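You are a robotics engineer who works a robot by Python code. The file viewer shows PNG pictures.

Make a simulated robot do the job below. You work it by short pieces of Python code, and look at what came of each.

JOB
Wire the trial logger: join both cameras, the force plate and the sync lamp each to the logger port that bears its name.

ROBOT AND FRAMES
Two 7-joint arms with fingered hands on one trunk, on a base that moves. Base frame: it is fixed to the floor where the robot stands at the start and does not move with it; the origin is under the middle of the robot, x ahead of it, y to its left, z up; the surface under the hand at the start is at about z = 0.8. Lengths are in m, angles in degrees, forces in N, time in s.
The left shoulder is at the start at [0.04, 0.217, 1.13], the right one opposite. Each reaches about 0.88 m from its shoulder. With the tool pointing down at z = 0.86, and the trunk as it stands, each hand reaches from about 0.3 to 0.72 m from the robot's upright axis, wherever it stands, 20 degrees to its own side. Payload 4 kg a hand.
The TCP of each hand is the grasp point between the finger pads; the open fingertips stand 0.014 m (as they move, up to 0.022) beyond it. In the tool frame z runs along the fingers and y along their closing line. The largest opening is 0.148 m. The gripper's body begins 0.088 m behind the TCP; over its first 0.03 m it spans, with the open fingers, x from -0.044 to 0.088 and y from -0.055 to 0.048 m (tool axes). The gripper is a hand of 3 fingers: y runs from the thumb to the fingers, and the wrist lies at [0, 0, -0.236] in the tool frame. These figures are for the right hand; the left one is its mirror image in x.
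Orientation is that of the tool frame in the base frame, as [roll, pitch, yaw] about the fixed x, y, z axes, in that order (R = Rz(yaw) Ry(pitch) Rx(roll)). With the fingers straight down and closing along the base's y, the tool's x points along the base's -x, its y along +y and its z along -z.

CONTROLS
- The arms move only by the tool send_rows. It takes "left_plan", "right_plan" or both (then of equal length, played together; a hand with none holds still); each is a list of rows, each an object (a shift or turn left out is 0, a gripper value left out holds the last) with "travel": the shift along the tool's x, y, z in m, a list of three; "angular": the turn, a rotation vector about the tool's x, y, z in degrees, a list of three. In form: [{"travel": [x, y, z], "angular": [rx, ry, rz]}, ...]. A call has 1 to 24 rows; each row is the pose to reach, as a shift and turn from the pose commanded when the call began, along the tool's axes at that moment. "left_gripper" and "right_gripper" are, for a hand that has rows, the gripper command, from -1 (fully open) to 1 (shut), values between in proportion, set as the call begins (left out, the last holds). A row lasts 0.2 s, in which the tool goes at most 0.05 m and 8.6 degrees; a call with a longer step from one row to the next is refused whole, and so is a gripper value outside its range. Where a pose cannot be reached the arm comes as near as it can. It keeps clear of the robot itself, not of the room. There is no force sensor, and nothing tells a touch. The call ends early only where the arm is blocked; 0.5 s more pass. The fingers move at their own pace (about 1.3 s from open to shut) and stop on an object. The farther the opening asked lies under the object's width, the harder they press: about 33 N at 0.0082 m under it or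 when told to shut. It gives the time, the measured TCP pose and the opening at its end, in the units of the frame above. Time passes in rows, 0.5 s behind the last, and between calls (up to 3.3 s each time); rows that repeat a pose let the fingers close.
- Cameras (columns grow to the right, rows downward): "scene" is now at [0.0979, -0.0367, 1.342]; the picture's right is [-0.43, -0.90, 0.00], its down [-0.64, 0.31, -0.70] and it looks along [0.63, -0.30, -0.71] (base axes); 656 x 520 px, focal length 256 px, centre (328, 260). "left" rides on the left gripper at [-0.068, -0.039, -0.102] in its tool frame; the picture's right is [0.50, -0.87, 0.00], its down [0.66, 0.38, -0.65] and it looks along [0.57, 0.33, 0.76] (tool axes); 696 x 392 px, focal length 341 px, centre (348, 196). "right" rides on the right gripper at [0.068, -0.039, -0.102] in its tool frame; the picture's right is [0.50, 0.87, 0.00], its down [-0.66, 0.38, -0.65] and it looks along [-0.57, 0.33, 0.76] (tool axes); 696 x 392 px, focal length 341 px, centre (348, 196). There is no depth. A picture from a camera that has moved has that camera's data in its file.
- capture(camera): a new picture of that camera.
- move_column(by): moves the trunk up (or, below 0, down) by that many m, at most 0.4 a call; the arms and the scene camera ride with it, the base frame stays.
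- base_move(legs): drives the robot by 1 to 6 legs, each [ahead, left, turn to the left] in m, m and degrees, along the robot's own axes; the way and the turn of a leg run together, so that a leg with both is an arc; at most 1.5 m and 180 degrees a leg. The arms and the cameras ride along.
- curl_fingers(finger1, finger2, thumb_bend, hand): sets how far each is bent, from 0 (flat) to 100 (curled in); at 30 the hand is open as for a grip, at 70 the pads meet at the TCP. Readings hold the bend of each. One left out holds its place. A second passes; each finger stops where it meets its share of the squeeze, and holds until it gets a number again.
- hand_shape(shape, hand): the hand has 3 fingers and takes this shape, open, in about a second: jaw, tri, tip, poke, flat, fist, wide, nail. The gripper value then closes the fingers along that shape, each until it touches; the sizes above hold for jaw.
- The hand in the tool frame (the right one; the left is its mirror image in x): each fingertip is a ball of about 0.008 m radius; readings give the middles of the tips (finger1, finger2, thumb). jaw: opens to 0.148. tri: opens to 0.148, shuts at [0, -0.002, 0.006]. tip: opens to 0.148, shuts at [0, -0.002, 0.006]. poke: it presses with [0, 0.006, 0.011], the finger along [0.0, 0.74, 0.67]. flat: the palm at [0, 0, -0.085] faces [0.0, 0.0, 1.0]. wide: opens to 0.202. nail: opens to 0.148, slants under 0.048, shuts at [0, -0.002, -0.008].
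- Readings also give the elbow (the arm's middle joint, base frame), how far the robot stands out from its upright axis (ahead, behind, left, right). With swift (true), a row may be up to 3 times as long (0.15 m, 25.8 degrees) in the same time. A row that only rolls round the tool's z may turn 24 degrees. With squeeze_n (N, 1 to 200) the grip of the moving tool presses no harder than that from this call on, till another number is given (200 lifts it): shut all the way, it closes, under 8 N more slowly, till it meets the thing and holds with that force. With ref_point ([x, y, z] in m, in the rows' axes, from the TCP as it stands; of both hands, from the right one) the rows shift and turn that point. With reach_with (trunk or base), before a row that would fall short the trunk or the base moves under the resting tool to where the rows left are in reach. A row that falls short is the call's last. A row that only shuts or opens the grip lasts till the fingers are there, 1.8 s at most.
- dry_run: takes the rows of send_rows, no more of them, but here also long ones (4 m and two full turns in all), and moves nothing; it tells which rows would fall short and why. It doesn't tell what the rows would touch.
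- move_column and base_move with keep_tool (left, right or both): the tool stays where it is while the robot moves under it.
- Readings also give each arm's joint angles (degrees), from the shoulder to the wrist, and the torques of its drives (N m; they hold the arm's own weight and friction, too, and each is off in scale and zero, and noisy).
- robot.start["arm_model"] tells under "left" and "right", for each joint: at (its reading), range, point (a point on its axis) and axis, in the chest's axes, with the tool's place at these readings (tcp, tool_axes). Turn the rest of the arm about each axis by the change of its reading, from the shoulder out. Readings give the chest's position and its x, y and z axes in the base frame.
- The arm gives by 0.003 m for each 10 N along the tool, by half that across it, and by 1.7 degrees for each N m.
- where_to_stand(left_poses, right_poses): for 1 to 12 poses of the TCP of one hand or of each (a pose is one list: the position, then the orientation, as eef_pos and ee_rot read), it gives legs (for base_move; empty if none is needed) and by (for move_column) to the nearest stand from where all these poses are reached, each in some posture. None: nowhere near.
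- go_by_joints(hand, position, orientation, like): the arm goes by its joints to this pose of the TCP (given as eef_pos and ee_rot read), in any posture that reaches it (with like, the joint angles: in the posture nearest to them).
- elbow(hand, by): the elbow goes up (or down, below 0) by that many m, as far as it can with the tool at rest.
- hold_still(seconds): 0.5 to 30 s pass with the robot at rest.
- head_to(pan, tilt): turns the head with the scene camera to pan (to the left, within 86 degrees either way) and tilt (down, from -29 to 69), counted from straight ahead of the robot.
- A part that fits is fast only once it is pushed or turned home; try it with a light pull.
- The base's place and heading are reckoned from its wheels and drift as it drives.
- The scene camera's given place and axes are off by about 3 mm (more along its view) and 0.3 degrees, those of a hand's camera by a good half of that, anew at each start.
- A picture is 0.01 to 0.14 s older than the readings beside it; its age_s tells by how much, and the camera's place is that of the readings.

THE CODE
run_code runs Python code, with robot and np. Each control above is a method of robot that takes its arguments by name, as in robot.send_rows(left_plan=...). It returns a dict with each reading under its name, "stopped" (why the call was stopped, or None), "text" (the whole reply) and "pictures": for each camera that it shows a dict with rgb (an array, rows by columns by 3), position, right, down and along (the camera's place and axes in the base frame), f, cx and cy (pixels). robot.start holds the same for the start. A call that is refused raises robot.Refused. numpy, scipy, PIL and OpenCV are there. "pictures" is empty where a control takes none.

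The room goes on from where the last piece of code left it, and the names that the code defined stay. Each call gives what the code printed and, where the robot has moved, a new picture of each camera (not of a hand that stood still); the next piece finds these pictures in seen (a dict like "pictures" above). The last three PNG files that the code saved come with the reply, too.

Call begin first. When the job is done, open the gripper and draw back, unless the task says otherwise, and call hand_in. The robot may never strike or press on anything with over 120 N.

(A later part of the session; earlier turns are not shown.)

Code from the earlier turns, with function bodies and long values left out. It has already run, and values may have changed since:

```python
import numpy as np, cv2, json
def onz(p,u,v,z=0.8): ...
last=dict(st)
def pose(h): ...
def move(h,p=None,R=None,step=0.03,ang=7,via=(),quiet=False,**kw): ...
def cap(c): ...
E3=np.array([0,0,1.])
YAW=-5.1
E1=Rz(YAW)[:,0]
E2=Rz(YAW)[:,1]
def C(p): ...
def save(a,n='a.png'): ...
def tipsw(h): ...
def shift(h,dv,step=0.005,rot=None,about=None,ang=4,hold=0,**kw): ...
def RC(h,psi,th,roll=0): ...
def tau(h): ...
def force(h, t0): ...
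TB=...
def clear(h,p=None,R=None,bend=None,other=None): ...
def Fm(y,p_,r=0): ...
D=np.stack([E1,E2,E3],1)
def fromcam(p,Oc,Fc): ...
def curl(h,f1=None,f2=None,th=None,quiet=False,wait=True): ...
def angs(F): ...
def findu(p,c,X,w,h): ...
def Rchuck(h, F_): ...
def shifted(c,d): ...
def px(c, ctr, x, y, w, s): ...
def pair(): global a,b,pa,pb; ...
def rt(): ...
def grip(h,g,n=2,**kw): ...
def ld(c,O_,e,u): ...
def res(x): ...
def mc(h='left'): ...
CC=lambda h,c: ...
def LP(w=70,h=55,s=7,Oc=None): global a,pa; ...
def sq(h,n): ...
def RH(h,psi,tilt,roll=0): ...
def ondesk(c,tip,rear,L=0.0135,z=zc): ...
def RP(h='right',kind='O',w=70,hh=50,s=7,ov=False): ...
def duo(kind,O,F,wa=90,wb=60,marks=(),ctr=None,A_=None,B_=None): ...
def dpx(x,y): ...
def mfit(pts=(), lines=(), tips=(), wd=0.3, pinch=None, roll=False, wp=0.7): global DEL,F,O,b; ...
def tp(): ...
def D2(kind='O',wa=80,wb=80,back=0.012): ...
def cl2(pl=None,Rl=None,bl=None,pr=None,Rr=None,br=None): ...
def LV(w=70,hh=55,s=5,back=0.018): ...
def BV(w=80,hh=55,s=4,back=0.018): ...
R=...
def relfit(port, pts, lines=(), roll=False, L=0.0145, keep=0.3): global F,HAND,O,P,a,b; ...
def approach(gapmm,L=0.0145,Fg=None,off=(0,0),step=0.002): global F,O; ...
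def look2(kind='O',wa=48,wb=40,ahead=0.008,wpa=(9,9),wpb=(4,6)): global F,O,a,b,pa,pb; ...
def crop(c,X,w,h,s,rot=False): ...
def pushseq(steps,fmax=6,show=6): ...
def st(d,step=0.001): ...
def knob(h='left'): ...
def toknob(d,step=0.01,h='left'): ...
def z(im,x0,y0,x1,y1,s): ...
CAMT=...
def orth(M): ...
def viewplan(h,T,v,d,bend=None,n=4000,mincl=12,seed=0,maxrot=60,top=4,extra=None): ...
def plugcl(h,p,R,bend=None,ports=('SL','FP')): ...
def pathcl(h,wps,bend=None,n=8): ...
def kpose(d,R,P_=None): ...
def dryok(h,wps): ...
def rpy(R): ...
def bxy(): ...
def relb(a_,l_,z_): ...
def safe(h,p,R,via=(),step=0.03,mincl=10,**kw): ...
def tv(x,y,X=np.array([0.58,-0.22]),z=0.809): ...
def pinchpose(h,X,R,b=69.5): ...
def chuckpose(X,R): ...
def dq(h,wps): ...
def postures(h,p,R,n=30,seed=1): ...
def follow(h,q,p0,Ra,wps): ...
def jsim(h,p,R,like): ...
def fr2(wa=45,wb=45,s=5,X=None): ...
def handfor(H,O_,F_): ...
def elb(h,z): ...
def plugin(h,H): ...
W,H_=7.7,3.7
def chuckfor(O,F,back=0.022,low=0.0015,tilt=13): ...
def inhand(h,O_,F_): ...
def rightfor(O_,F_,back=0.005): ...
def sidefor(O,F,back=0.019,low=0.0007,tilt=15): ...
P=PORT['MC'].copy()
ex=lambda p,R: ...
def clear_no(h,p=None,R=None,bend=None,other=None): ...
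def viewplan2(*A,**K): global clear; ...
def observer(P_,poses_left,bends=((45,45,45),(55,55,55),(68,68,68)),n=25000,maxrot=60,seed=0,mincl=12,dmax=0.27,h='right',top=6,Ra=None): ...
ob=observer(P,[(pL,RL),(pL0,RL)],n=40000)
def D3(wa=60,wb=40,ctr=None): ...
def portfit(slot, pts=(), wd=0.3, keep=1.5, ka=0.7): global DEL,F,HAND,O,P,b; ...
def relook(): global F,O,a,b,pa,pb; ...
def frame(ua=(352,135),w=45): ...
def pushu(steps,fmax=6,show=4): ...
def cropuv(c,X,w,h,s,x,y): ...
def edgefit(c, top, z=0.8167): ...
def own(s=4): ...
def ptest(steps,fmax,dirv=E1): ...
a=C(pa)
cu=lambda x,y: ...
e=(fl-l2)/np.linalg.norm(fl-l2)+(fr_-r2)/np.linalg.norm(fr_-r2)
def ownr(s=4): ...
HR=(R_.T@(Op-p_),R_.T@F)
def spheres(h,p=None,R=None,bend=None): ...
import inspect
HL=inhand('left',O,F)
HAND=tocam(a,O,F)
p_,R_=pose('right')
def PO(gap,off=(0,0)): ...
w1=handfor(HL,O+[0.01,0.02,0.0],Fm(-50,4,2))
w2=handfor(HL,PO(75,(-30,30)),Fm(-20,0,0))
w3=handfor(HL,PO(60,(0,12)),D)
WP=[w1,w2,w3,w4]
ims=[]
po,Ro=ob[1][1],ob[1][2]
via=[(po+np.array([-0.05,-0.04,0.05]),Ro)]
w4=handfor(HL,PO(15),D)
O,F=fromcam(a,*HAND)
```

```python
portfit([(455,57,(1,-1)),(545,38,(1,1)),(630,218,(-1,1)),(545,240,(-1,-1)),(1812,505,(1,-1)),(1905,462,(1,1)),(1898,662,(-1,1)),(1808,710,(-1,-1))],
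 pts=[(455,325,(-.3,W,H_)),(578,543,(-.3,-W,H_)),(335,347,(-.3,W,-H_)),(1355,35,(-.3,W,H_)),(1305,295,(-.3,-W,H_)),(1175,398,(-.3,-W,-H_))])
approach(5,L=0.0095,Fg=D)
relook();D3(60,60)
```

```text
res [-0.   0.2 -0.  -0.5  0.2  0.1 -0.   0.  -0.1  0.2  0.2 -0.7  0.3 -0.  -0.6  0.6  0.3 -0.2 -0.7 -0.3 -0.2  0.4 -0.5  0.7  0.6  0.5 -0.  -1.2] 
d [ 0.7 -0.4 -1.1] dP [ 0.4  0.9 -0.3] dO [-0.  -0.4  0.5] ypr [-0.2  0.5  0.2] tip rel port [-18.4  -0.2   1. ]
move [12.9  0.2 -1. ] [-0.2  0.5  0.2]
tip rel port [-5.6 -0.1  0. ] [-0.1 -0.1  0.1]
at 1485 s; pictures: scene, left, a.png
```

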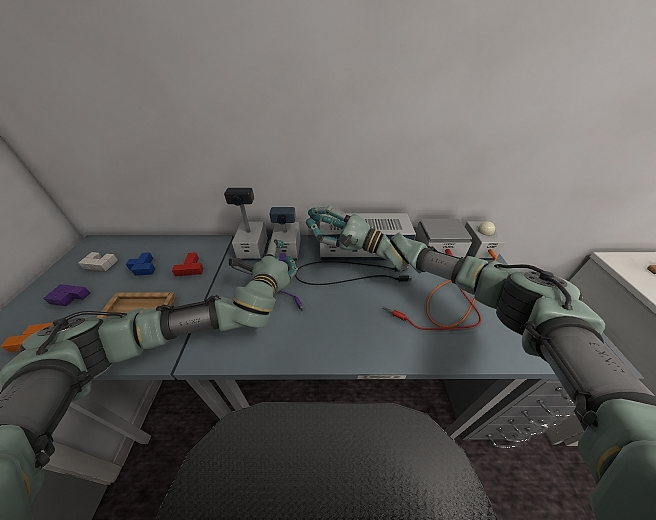

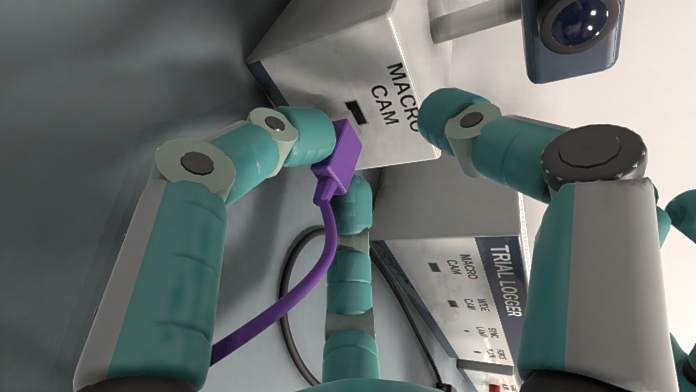

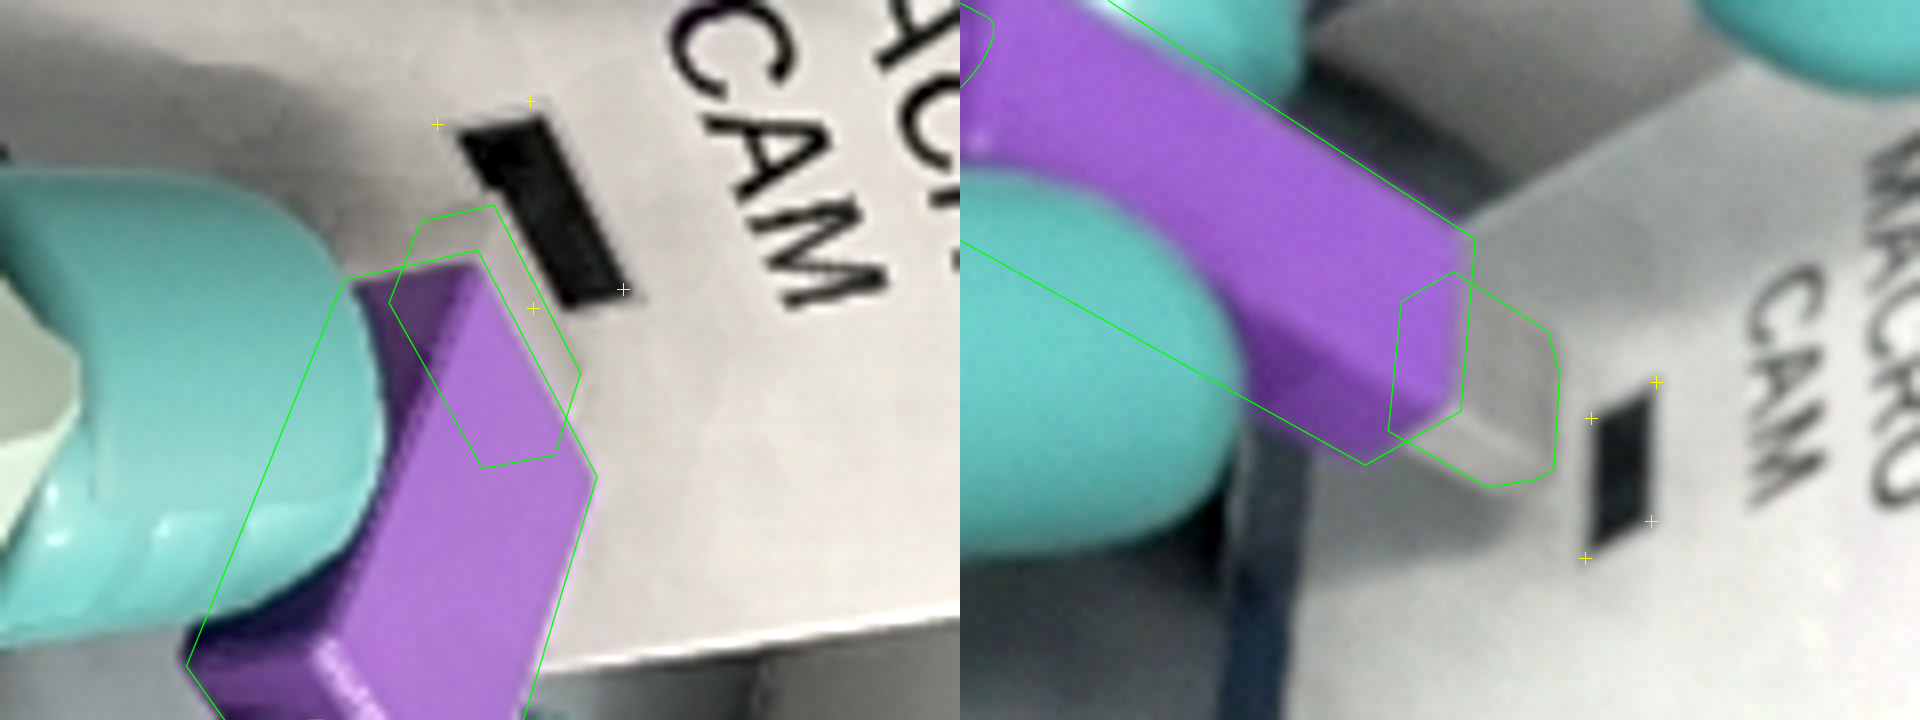

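```python
portfit([(456,133,(1,-1)),(545,117,(1,1)),(635,298,(-1,1)),(1594,420,(1,-1)),(1654,388,(1,1)),(1650,520,(-1,1)),(1590,553,(-1,-1))],
 pts=[(476,264,(-.3,W,H_)),(596,478,(-.3,-W,H_)),(352,288,(-.3,W,-H_)),(322,645,(-27.7,W,H_)),(178,655,(-27.7,W,-H_)),(1465,232,(-.3,W,H_)),(1452,402,(-.3,-W,H_)),(1365,465,(-.3,-W,-H_))],keep=1.0,ka=0.4)
D3(60,60)
```

```text
res [-0.5  0.4  0.1 -0.5  0.3  0.2 -0.2 -0.2  0.4 -0.7  0.4  0.2 -0.5  0.7  0.  -0.5 -0.5  0.2  0.2 -0.3 -0.6 -0.2  0.8  0.7  0.1  0.9 -0.2  0.2  0.  -1.1] 
d [ 0.2 -0.1 -0. ] dP [-0.2 -0.8  0.6] dO [ 0.1 -0.2  0.1] ypr [-0.7  1.7 -0.2] tip rel port [-5.3  0.4 -0.2]
at 1485 s; pictures: a.png
```

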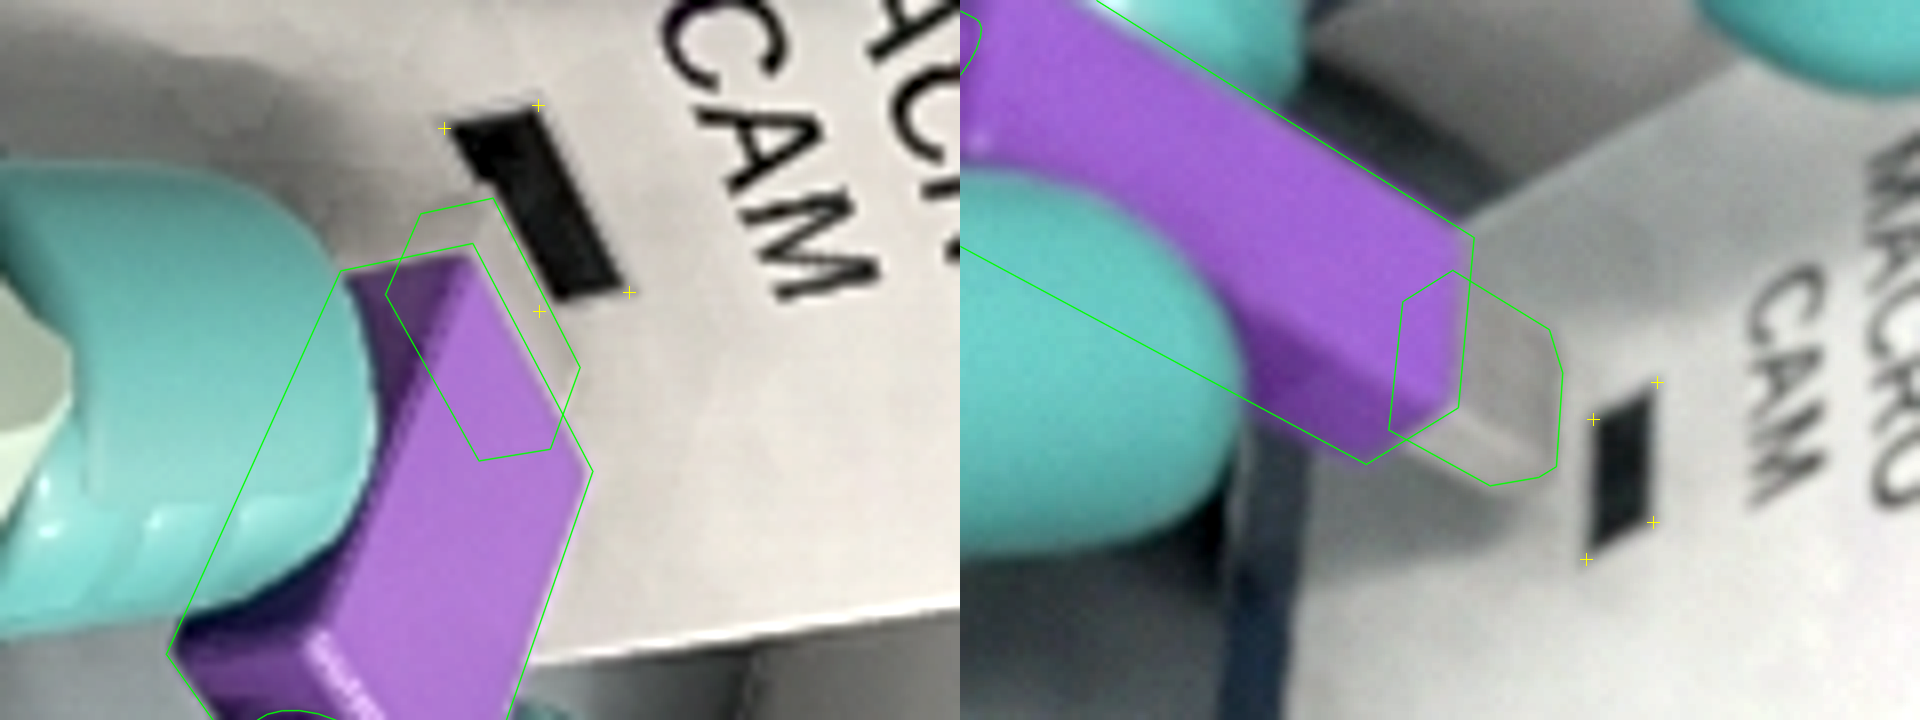

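```python
approach(2.5,L=0.0095,Fg=D)
t0=tau('left')
pushu([(1.5,0,0),(1.5,0,0),(1.0,0,0)],fmax=4)
```

```text
move [ 2.3 -0.4  0.2] [0.2 1.7 0.7]
mid [-29.1  -1.1  -1. ] F [-0.5  0.8 -0.2] [[-15.1, 7.7, 6.1], [13.2, 10.3, 7.4]]
mid [-28.8  -0.8  -1.4] F [ 1.   0.4 -0.6] [[-15.1, 7.7, 6.1], [13.2, 10.3, 7.4]]
mid [-28.3  -0.1  -1.7] F [ 2.8 -0.8 -1.4] [[-15.1, 7.7, 6.1], [13.2, 10.3, 7.4]]
at 1487 s; pictures: scene, left, a.png
```

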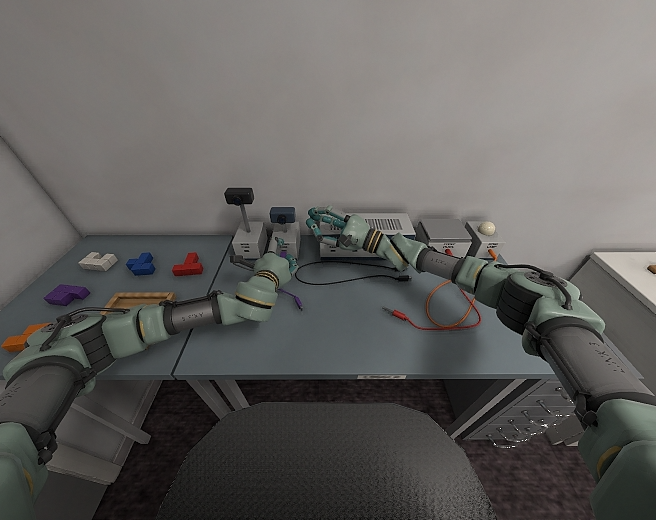

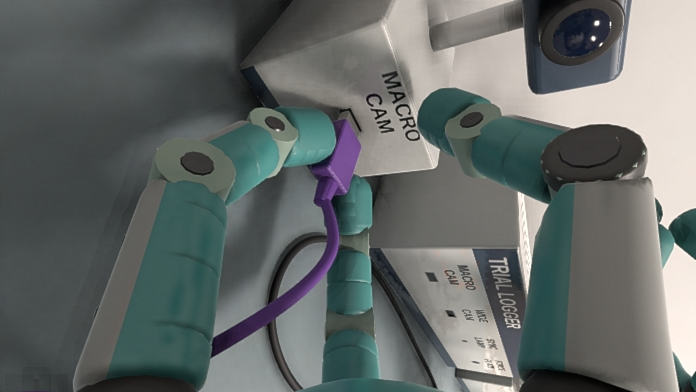

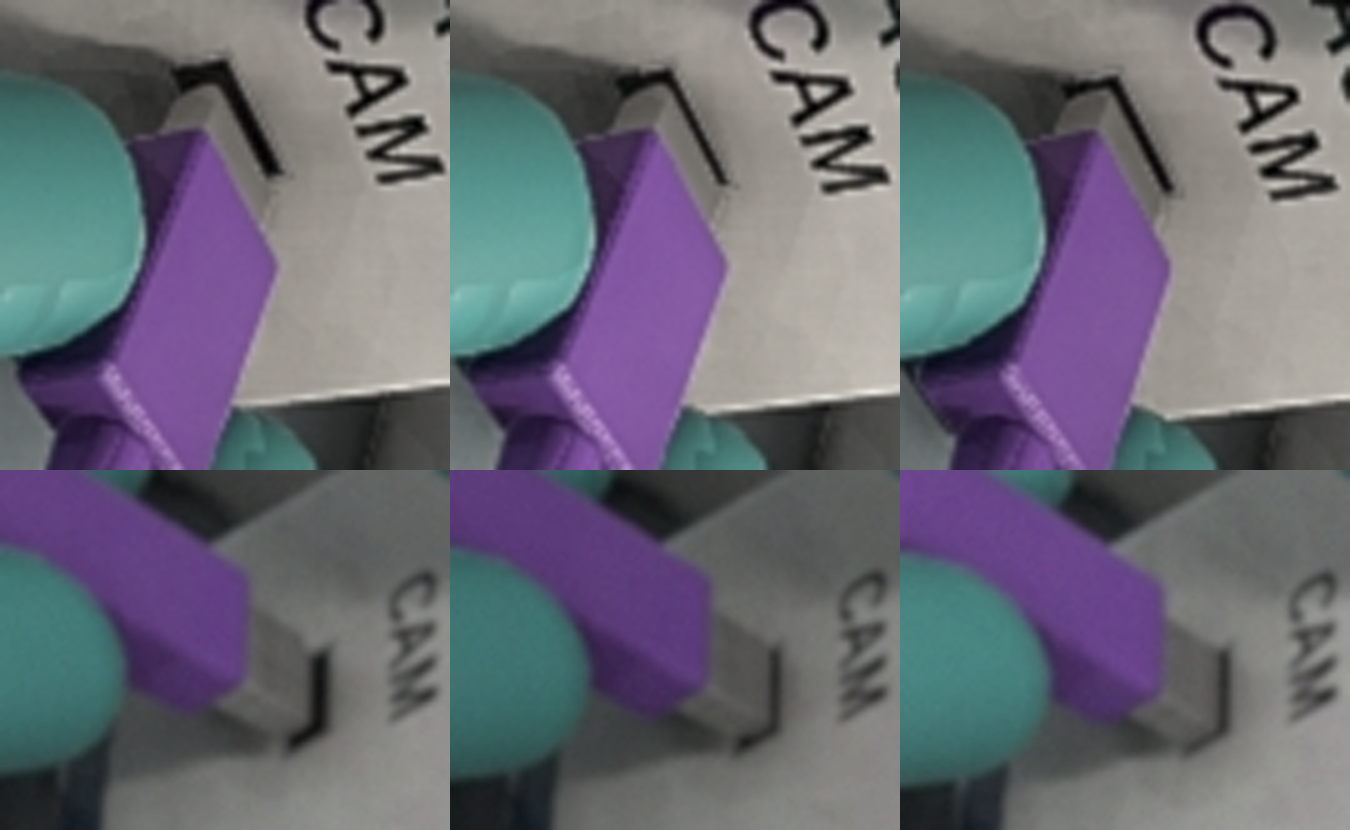

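```python
relook();D3(40,40,ctr=P-E1*0.006)
```

```text
tip rel port [-0.7  0.5  1.3] [ 0.2  0.3 -0.3]
at 1488 s; pictures: scene, a.png
```

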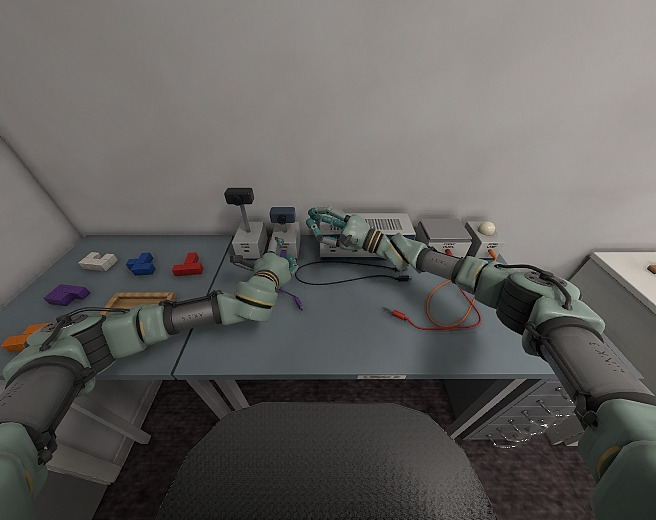

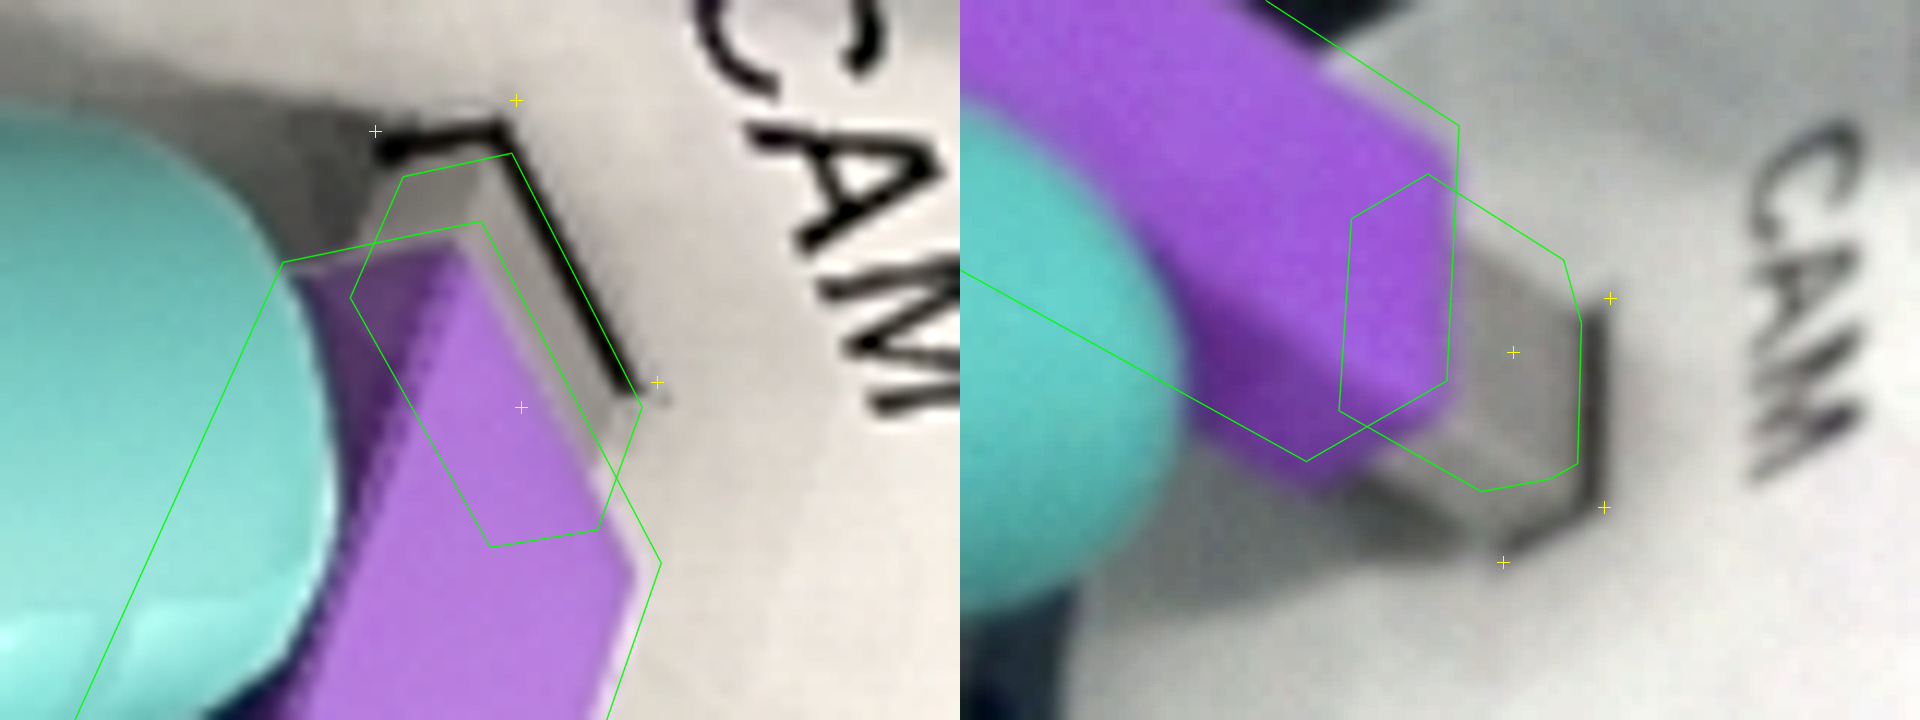

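```python
portfit([(368,143,(1,-1)),(505,118,(1,1)),(648,398,(-1,1)),(1610,300,(1,1)),(1604,510,(-1,1)),(1502,562,(-1,-1))],
 pts=[(455,240,(-.3,W,H_)),(636,572,(-.3,-W,H_)),(285,275,(-.3,W,-H_)),(1462,160,(-.3,W,H_)),(1452,412,(-.3,-W,H_)),(1310,492,(-.3,-W,-H_))],keep=1.0,ka=0.6)
t0=tau('left')
pushu([(1.0,0,0.3),(1.0,0,0)],fmax=5)
```

```text
res [-0.2  0.2  0.2 -0.3  0.2  0.  -0.1 -0.1 -0.1 -0.1 -0.   0.2  0.6  0.  -0.  -0.2 -0.5  0.2 -0.1  0.4 -0.4 -0.   0.6 -0.5] 
d [-0.8  1.6 -0.4] dP [-1.6  0.5  0.3] dO [-0.1 -0.1 -0.5] ypr [ 0.   0.3 -0.2] tip rel port [ 0.7 -0.1  0.5]
mid [-25.   -1.   -2.1] F [-2.5  0.4  1. ] [[-15.1, 7.7, 6.1], [13.2, 10.3, 7.4]]
mid [-23.8  -0.7  -1.5] F [-5.1  0.8  1. ] [[-15.1, 7.7, 6.1], [13.2, 10.3, 7.4]]
at 1489 s; pictures: scene, a.png
```

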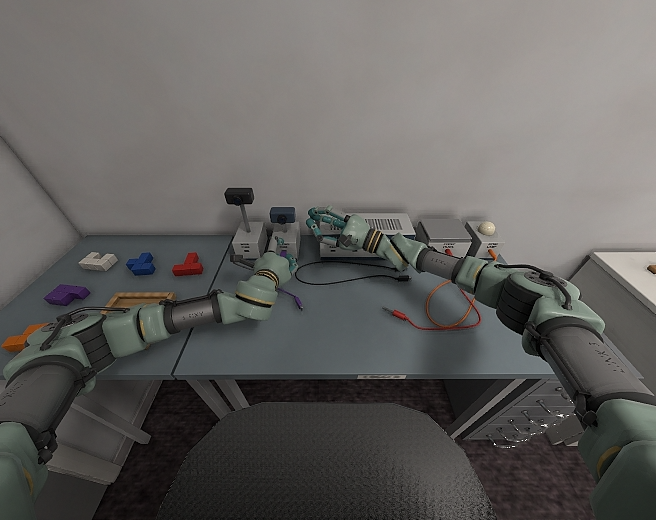

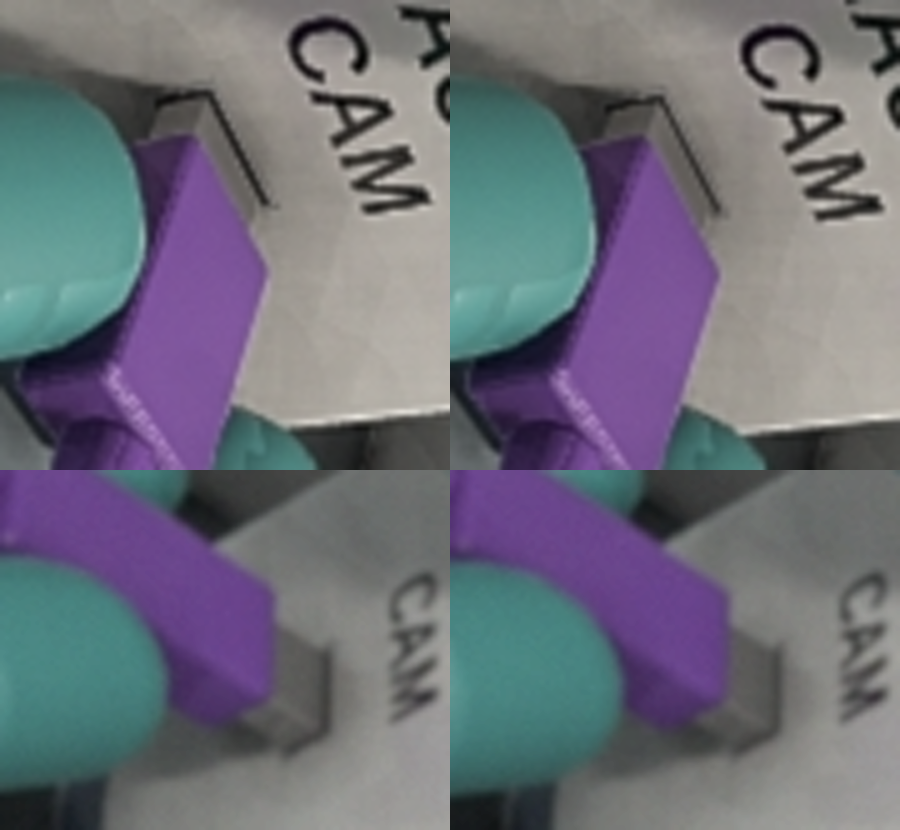

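```python
print(last['left_bend'])
t0=tau('left');ims=[frame()]
sq('left',35);ims.append(frame());print(np.round((tipsw('left')[:2]-P)@D*1e3,1).tolist(),np.round(force('left',t0),1))
for n in (68.5,69.5):
    curl('left',n,n);ims.append(frame());print(np.round((tipsw('left')[:2]-P)@D*1e3,1).tolist(),np.round(force('left',t0),1))
save(np.hstack(ims))
```

```text
[65.0, 65.0, 55.0]
[[-22.0, 11.2, -0.1], [-23.0, -14.8, 6.9]] [ 3.5  0.8 -1.2]
bend [65.0, 67.0, 55.0] tips [[-16.4, 5.0, 6.0], [10.2, 10.0, 6.6], [-0.3, -34.9, 6.0]]
[[-22.5, 14.9, 0.9], [-24.6, -12.0, -0.8]] [ 4.7 -1.5 -0. ]
bend [68.0, 68.0, 55.0] tips [[-0.8, 14.4, 9.5], [9.9, 4.7, 5.7], [0.5, -36.4, 6.2]]
[[-21.8, -2.5, -7.1], [-22.7, -11.8, 4.6]] [ 4.6 -0.3 -0. ]
at 1493 s; pictures: scene, left, a.png
```

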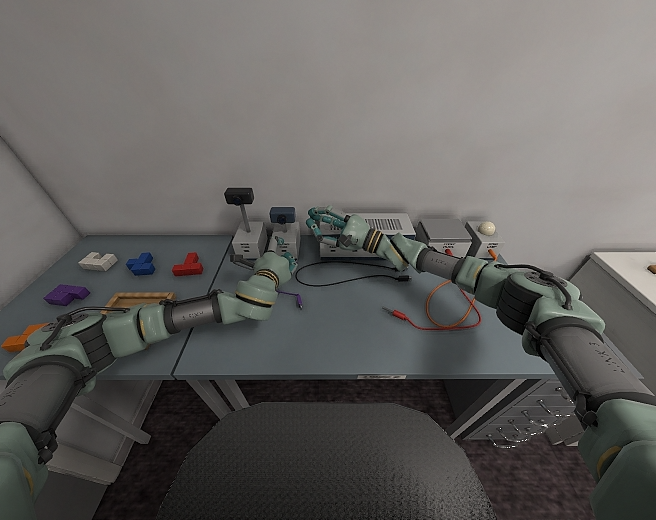

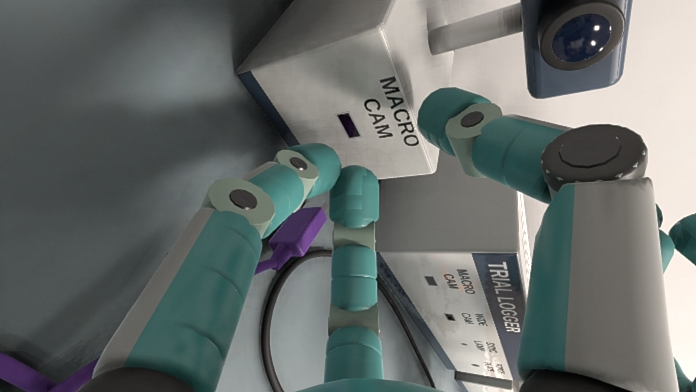

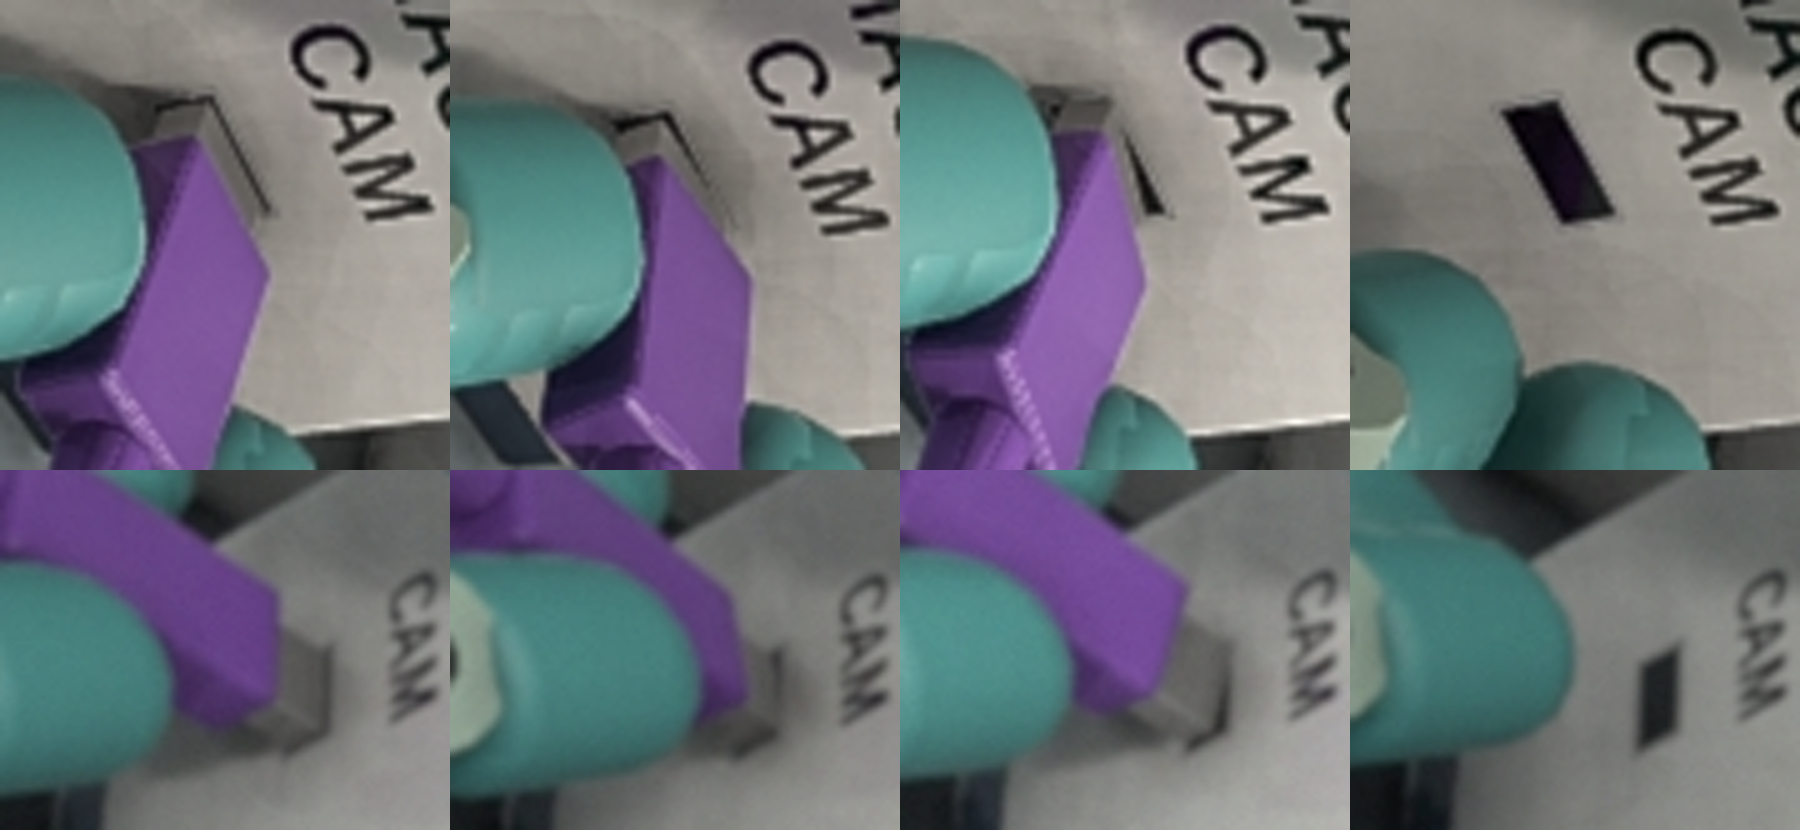

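```python
shift('left',-E1*0.03+E3*0.03,step=0.01)
sq('left',18)
curl('left',60,60,60)
for t in (65,70,74,78,82,86,90,95,100):
    curl('left',None,None,t)
```

```text
bend [60.0, 60.0, 60.0] tips [[-22.7, 12.6, 6.3], [23.8, 13.1, 6.2], [-0.1, -27.8, 4.6]]
bend [60.0, 60.0, 65.0] tips [[-22.7, 12.6, 6.3], [23.8, 13.1, 6.2], [0.2, -16.9, 6.4]]
bend [60.0, 60.0, 70.0] tips [[-22.7, 12.6, 6.3], [23.8, 13.1, 6.2], [0.1, -8.3, 6.0]]
bend [60.0, 60.0, 73.0] tips [[-22.7, 12.6, 6.3], [23.8, 13.1, 6.2], [0.3, -1.3, 2.0]]
bend [60.0, 60.0, 80.0] tips [[-22.7, 12.6, 6.3], [23.8, 13.1, 6.2], [0.4, 9.6, -10.7]]
bend [60.0, 60.0, 83.0] tips [[-22.7, 12.6, 6.3], [23.8, 13.1, 6.2], [-0.2, 15.1, -17.3]]
bend [60.0, 60.0, 87.0] tips [[-22.7, 12.6, 6.3], [23.8, 13.1, 6.2], [0.0, 18.0, -22.3]]
bend [60.0, 60.0, 91.0] tips [[-22.7, 12.6, 6.3], [23.8, 13.1, 6.2], [0.2, 21.0, -21.3]]
bend [60.0, 60.0, 97.0] tips [[-22.7, 12.6, 6.3], [23.8, 13.1, 6.2], [0.0, 25.4, -30.0]]
bend [60.0, 60.0, 100.0] tips [[-22.7, 12.6, 6.3], [23.8, 13.1, 6.2], [-0.5, 28.8, -38.6]]
at 1513 s; pictures: scene, left
```

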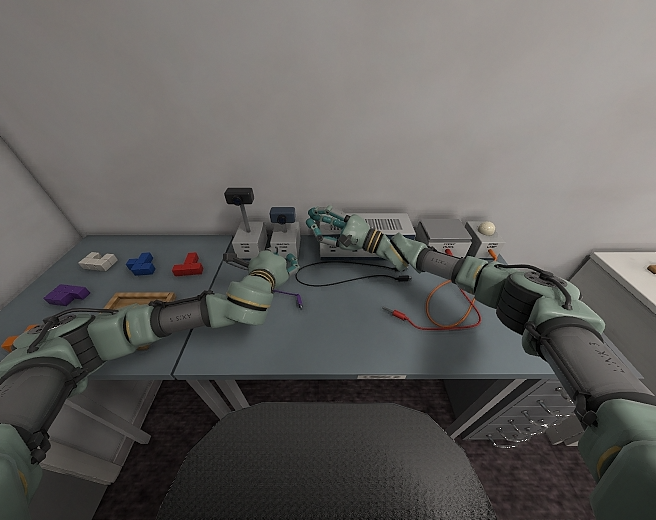

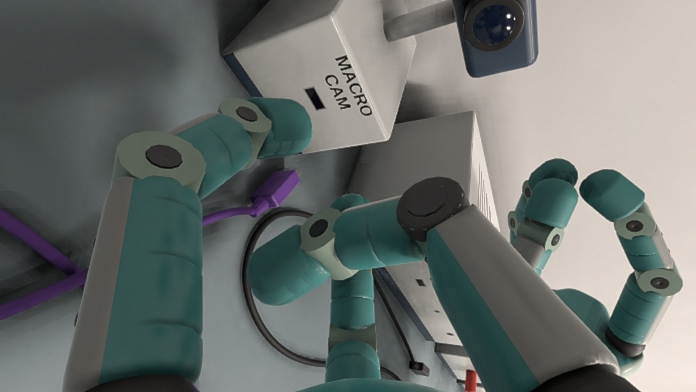

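```python
curl('left',65,65,82)
l=cap('left')['rgb'];r=cap('right')['rgb']
save(np.hstack([cv2.resize(l[60:330,180:480],None,fx=3,fy=3,interpolation=cv2.INTER_CUBIC),cv2.resize(r[0:270,0:300],None,fx=3,fy=3,interpolation=cv2.INTER_CUBIC)]))
```

```text
bend [65.0, 65.0, 84.0] tips [[-16.0, 8.3, 5.8], [15.0, 9.1, 6.2], [0.2, 14.3, -19.1]]
at 1516 s; pictures: scene, left, a.png
```

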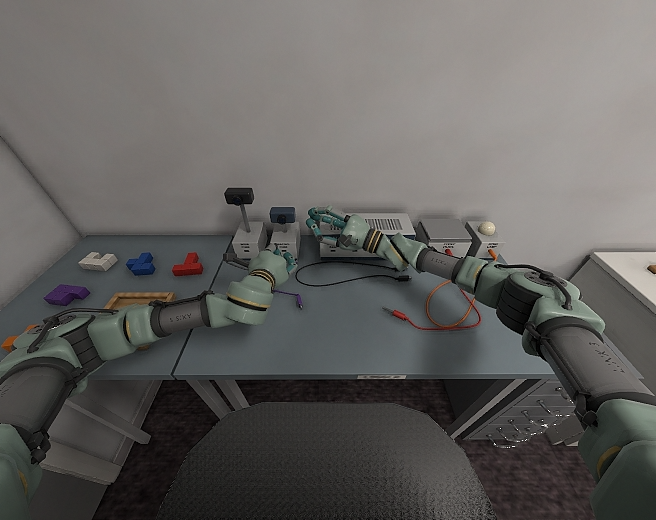

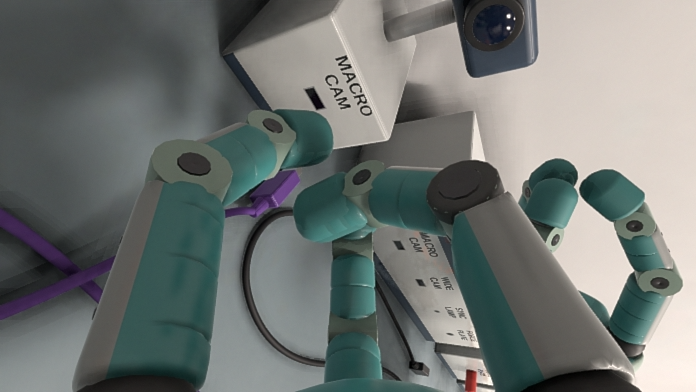

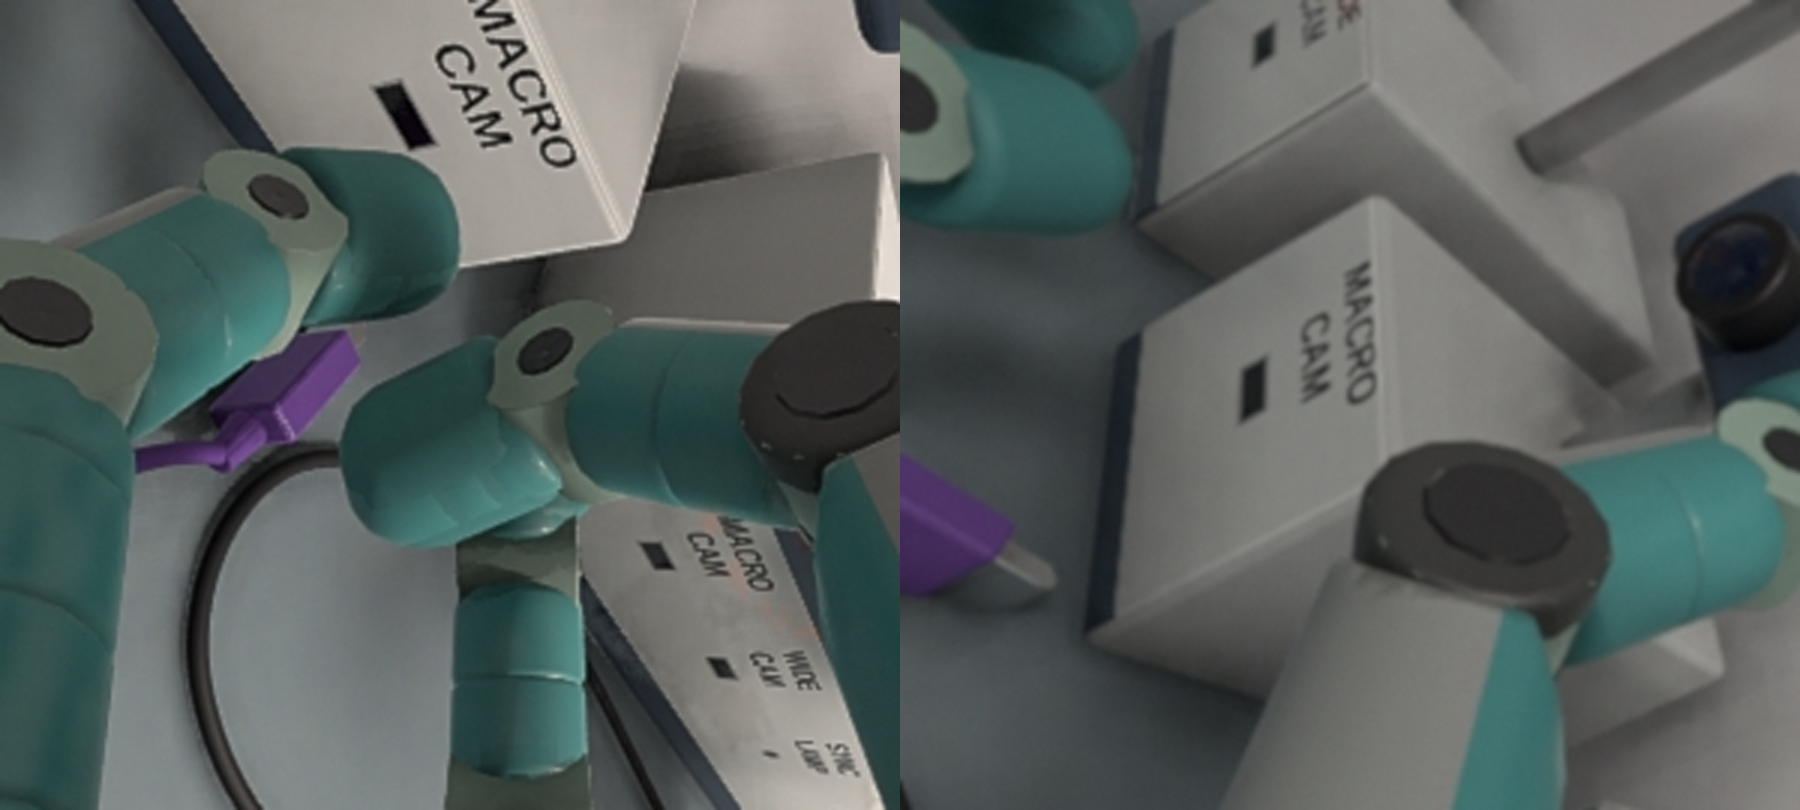

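```python
c,M=CAMT['left'];M=orth(M)
def onx(u,x):
    d=M@np.array([(u[0]-348)/341,(u[1]-196)/341,1]);return np.round((c+d*(x-c[0])/d[0])*1e3,1)
print('84: dip',onx((362,177),-0.010),'pip',onx((466,190),-0.013))
print('100: dip',onx((320,228),-0.010),'pip',onx((430,204),-0.013))
print('55: dip',onx((471,119),-0.010),'pip',onx((594,152),-0.013))
print(TB)
```

```text
84: dip [-10.  -10.5 -17.8] pip [-13.  -37.5 -43.6]
100: dip [-10.    3.9 -32.7] pip [-13.  -29.1 -43.5]
55: dip [-10.  -46.  -13.8] pip [-13.  -61.8 -46.8]
[[  0.       0.075   -0.055    0.095   -0.03     0.112   -0.0144]
 [ 30.       0.0658  -0.0473   0.0773  -0.0157   0.0823   0.006 ]
 [ 45.       0.063   -0.045    0.064   -0.012    0.055    0.0065]
 [ 55.       0.0582  -0.0432   0.0499  -0.0105   0.036    0.0058]
 [ 66.       0.0456  -0.039    0.0315  -0.008    0.0154   0.0062]
 [ 80.       0.0362  -0.0382   0.0129  -0.0136  -0.0075  -0.0077]
 [100.       0.0313  -0.0389  -0.0031  -0.0315  -0.024   -0.043 ]]
at 1516 s; pictures: none, as the robot has not moved
```

```python
p_,R_=pose('right');print(safe('right',p_+np.array([-0.08,-0.10,0.06]),R_,via=[(p_+np.array([-0.05,-0.04,0.05]),R_)],step=0.02))
Rl=RH('left',-45,35);pl=np.array([0.56,0.10,0.97])
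print(safe('left',pl,Rl,via=[(pose('left')[0]+np.array([-0.02,0,0.06]),pose('left')[1])],step=0.02));print(last['left_elbow'])
s=cap('scene');save(cv2.resize(s['rgb'][170:390,180:540],None,fx=5,fy=5,interpolation=cv2.INTER_CUBIC))
```

```text
right at [ 0.6198 -0.1664  1.015 ] err mm [ 0.  -1.9  0.7] deg [ 0.1 -0.   0. ] q [74.0, 46.5, -88.6, 92.5, -140.7, -30.3, -71.2]
True
left at [0.5601 0.1    0.9724] err mm [0.1 0.  2.4] deg [0.  0.  0.2] q [89.1, 67.1, -89.1, 124.1, 83.9, -43.0, -148.2]
True
[0.2765, 0.4798, 1.1064]
at 1521 s; pictures: scene, right, left, a.png
```

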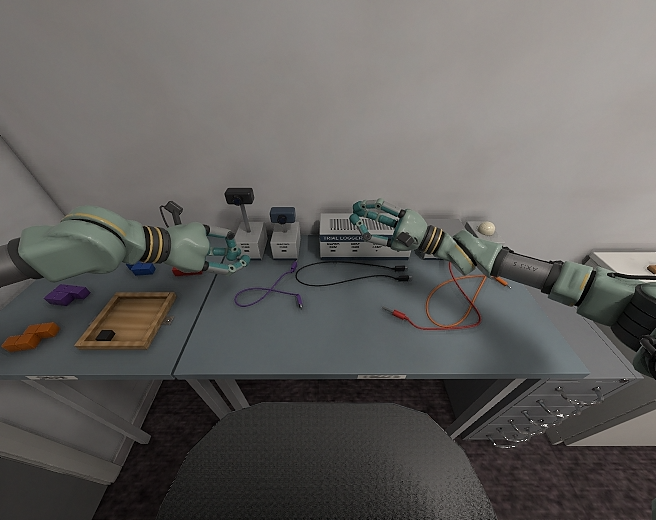

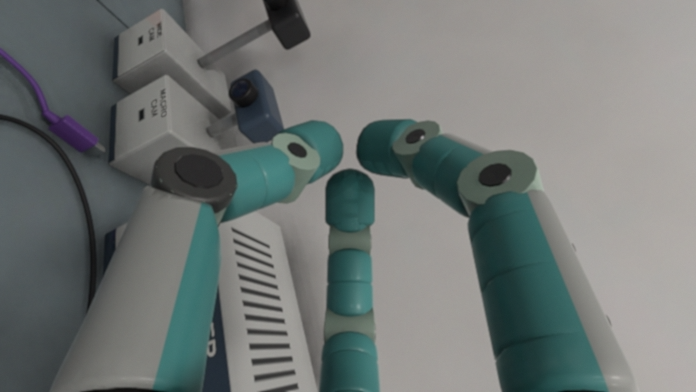

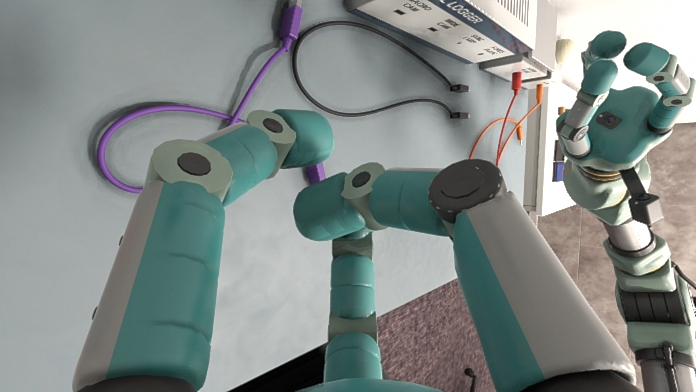

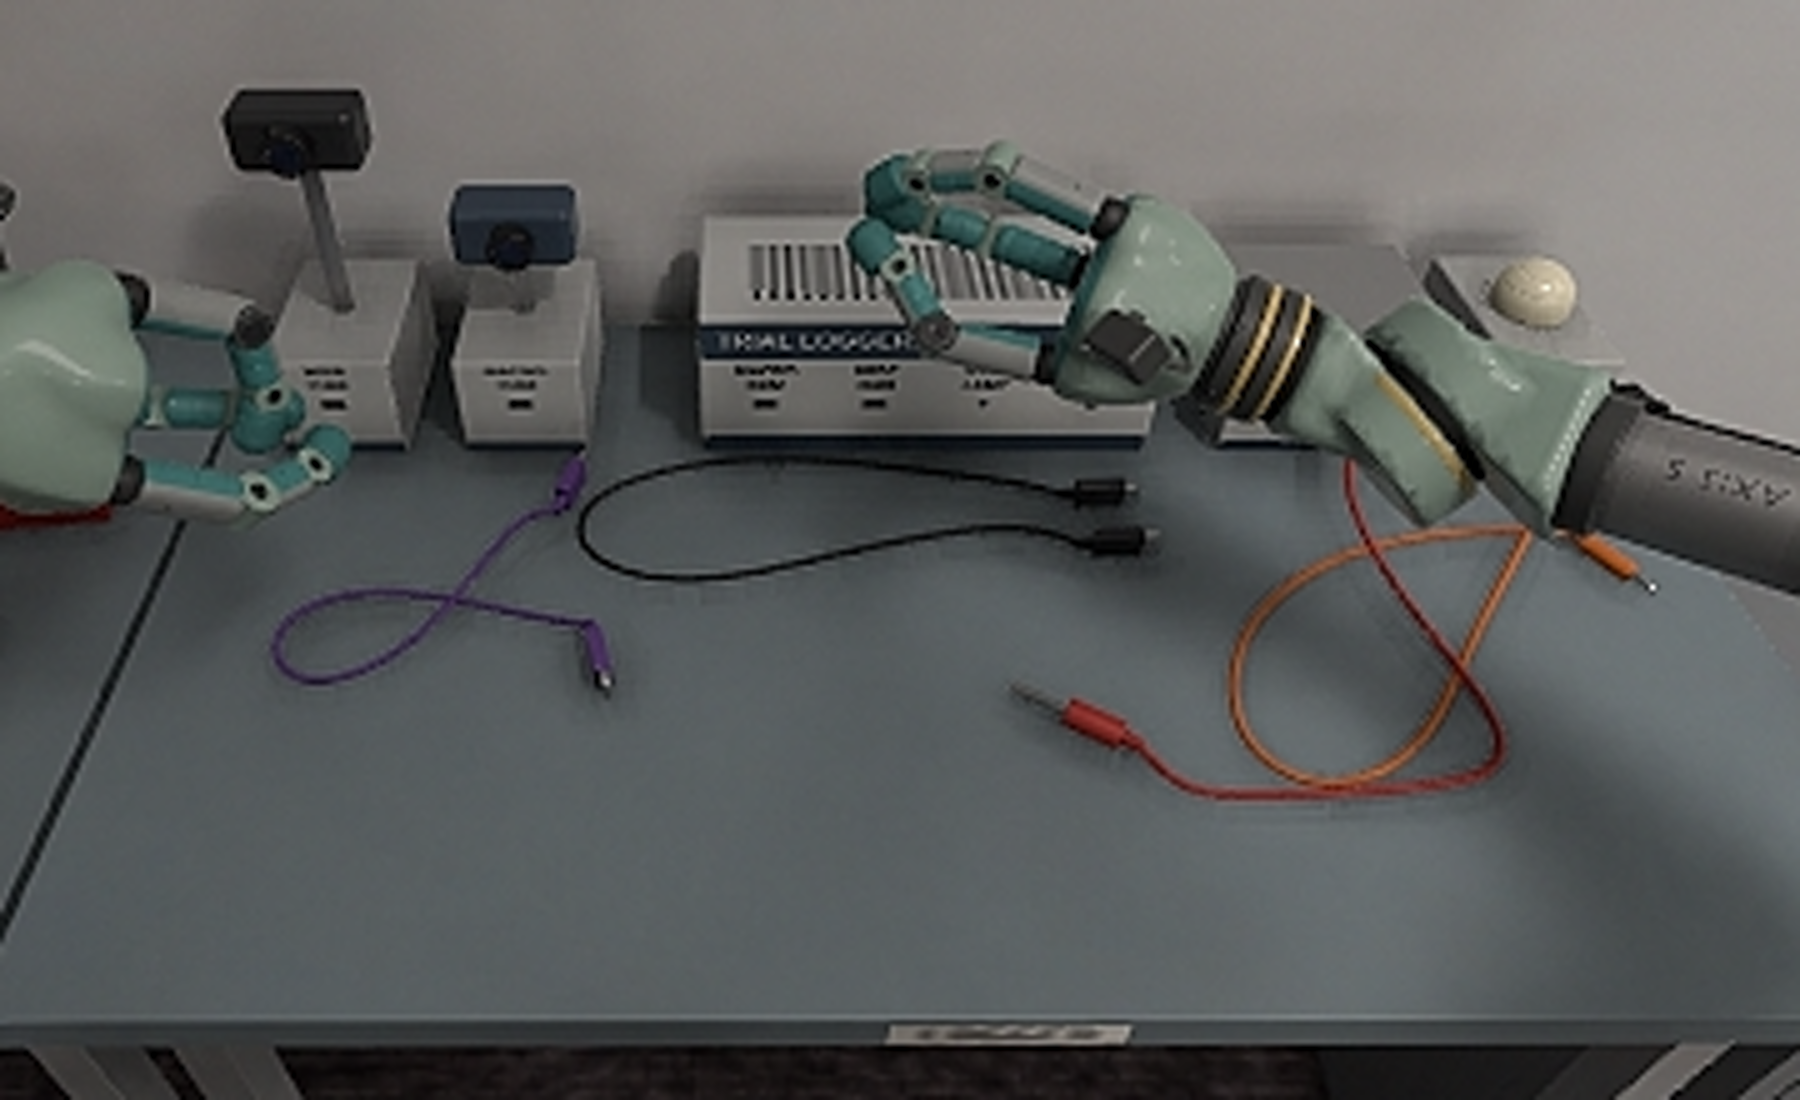

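```python
c=C(s)
tip=onz(c,180+606/5,170+688/5,0.809);rear=onz(c,180+593/5,170+628/5,0.809)
e=tip-rear;yaw=np.degrees(np.arctan2(e[1],e[0]))-YAW;print(tip,rear,np.linalg.norm(e),yaw)
F=Fm(yaw,0,-90);O=tip-F[:,0]*0.0095
R=RC('right',yaw+180,48);pp=pinchpose('right',O-F[:,0]*0.005,R,68)
print(pp,rpy(R));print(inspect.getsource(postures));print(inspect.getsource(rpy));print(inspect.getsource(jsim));print(HR)
```

```text
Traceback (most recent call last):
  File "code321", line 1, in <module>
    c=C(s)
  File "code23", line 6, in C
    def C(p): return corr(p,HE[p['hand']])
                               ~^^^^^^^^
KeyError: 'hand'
at 1521 s; pictures: none, as the robot has not moved
```

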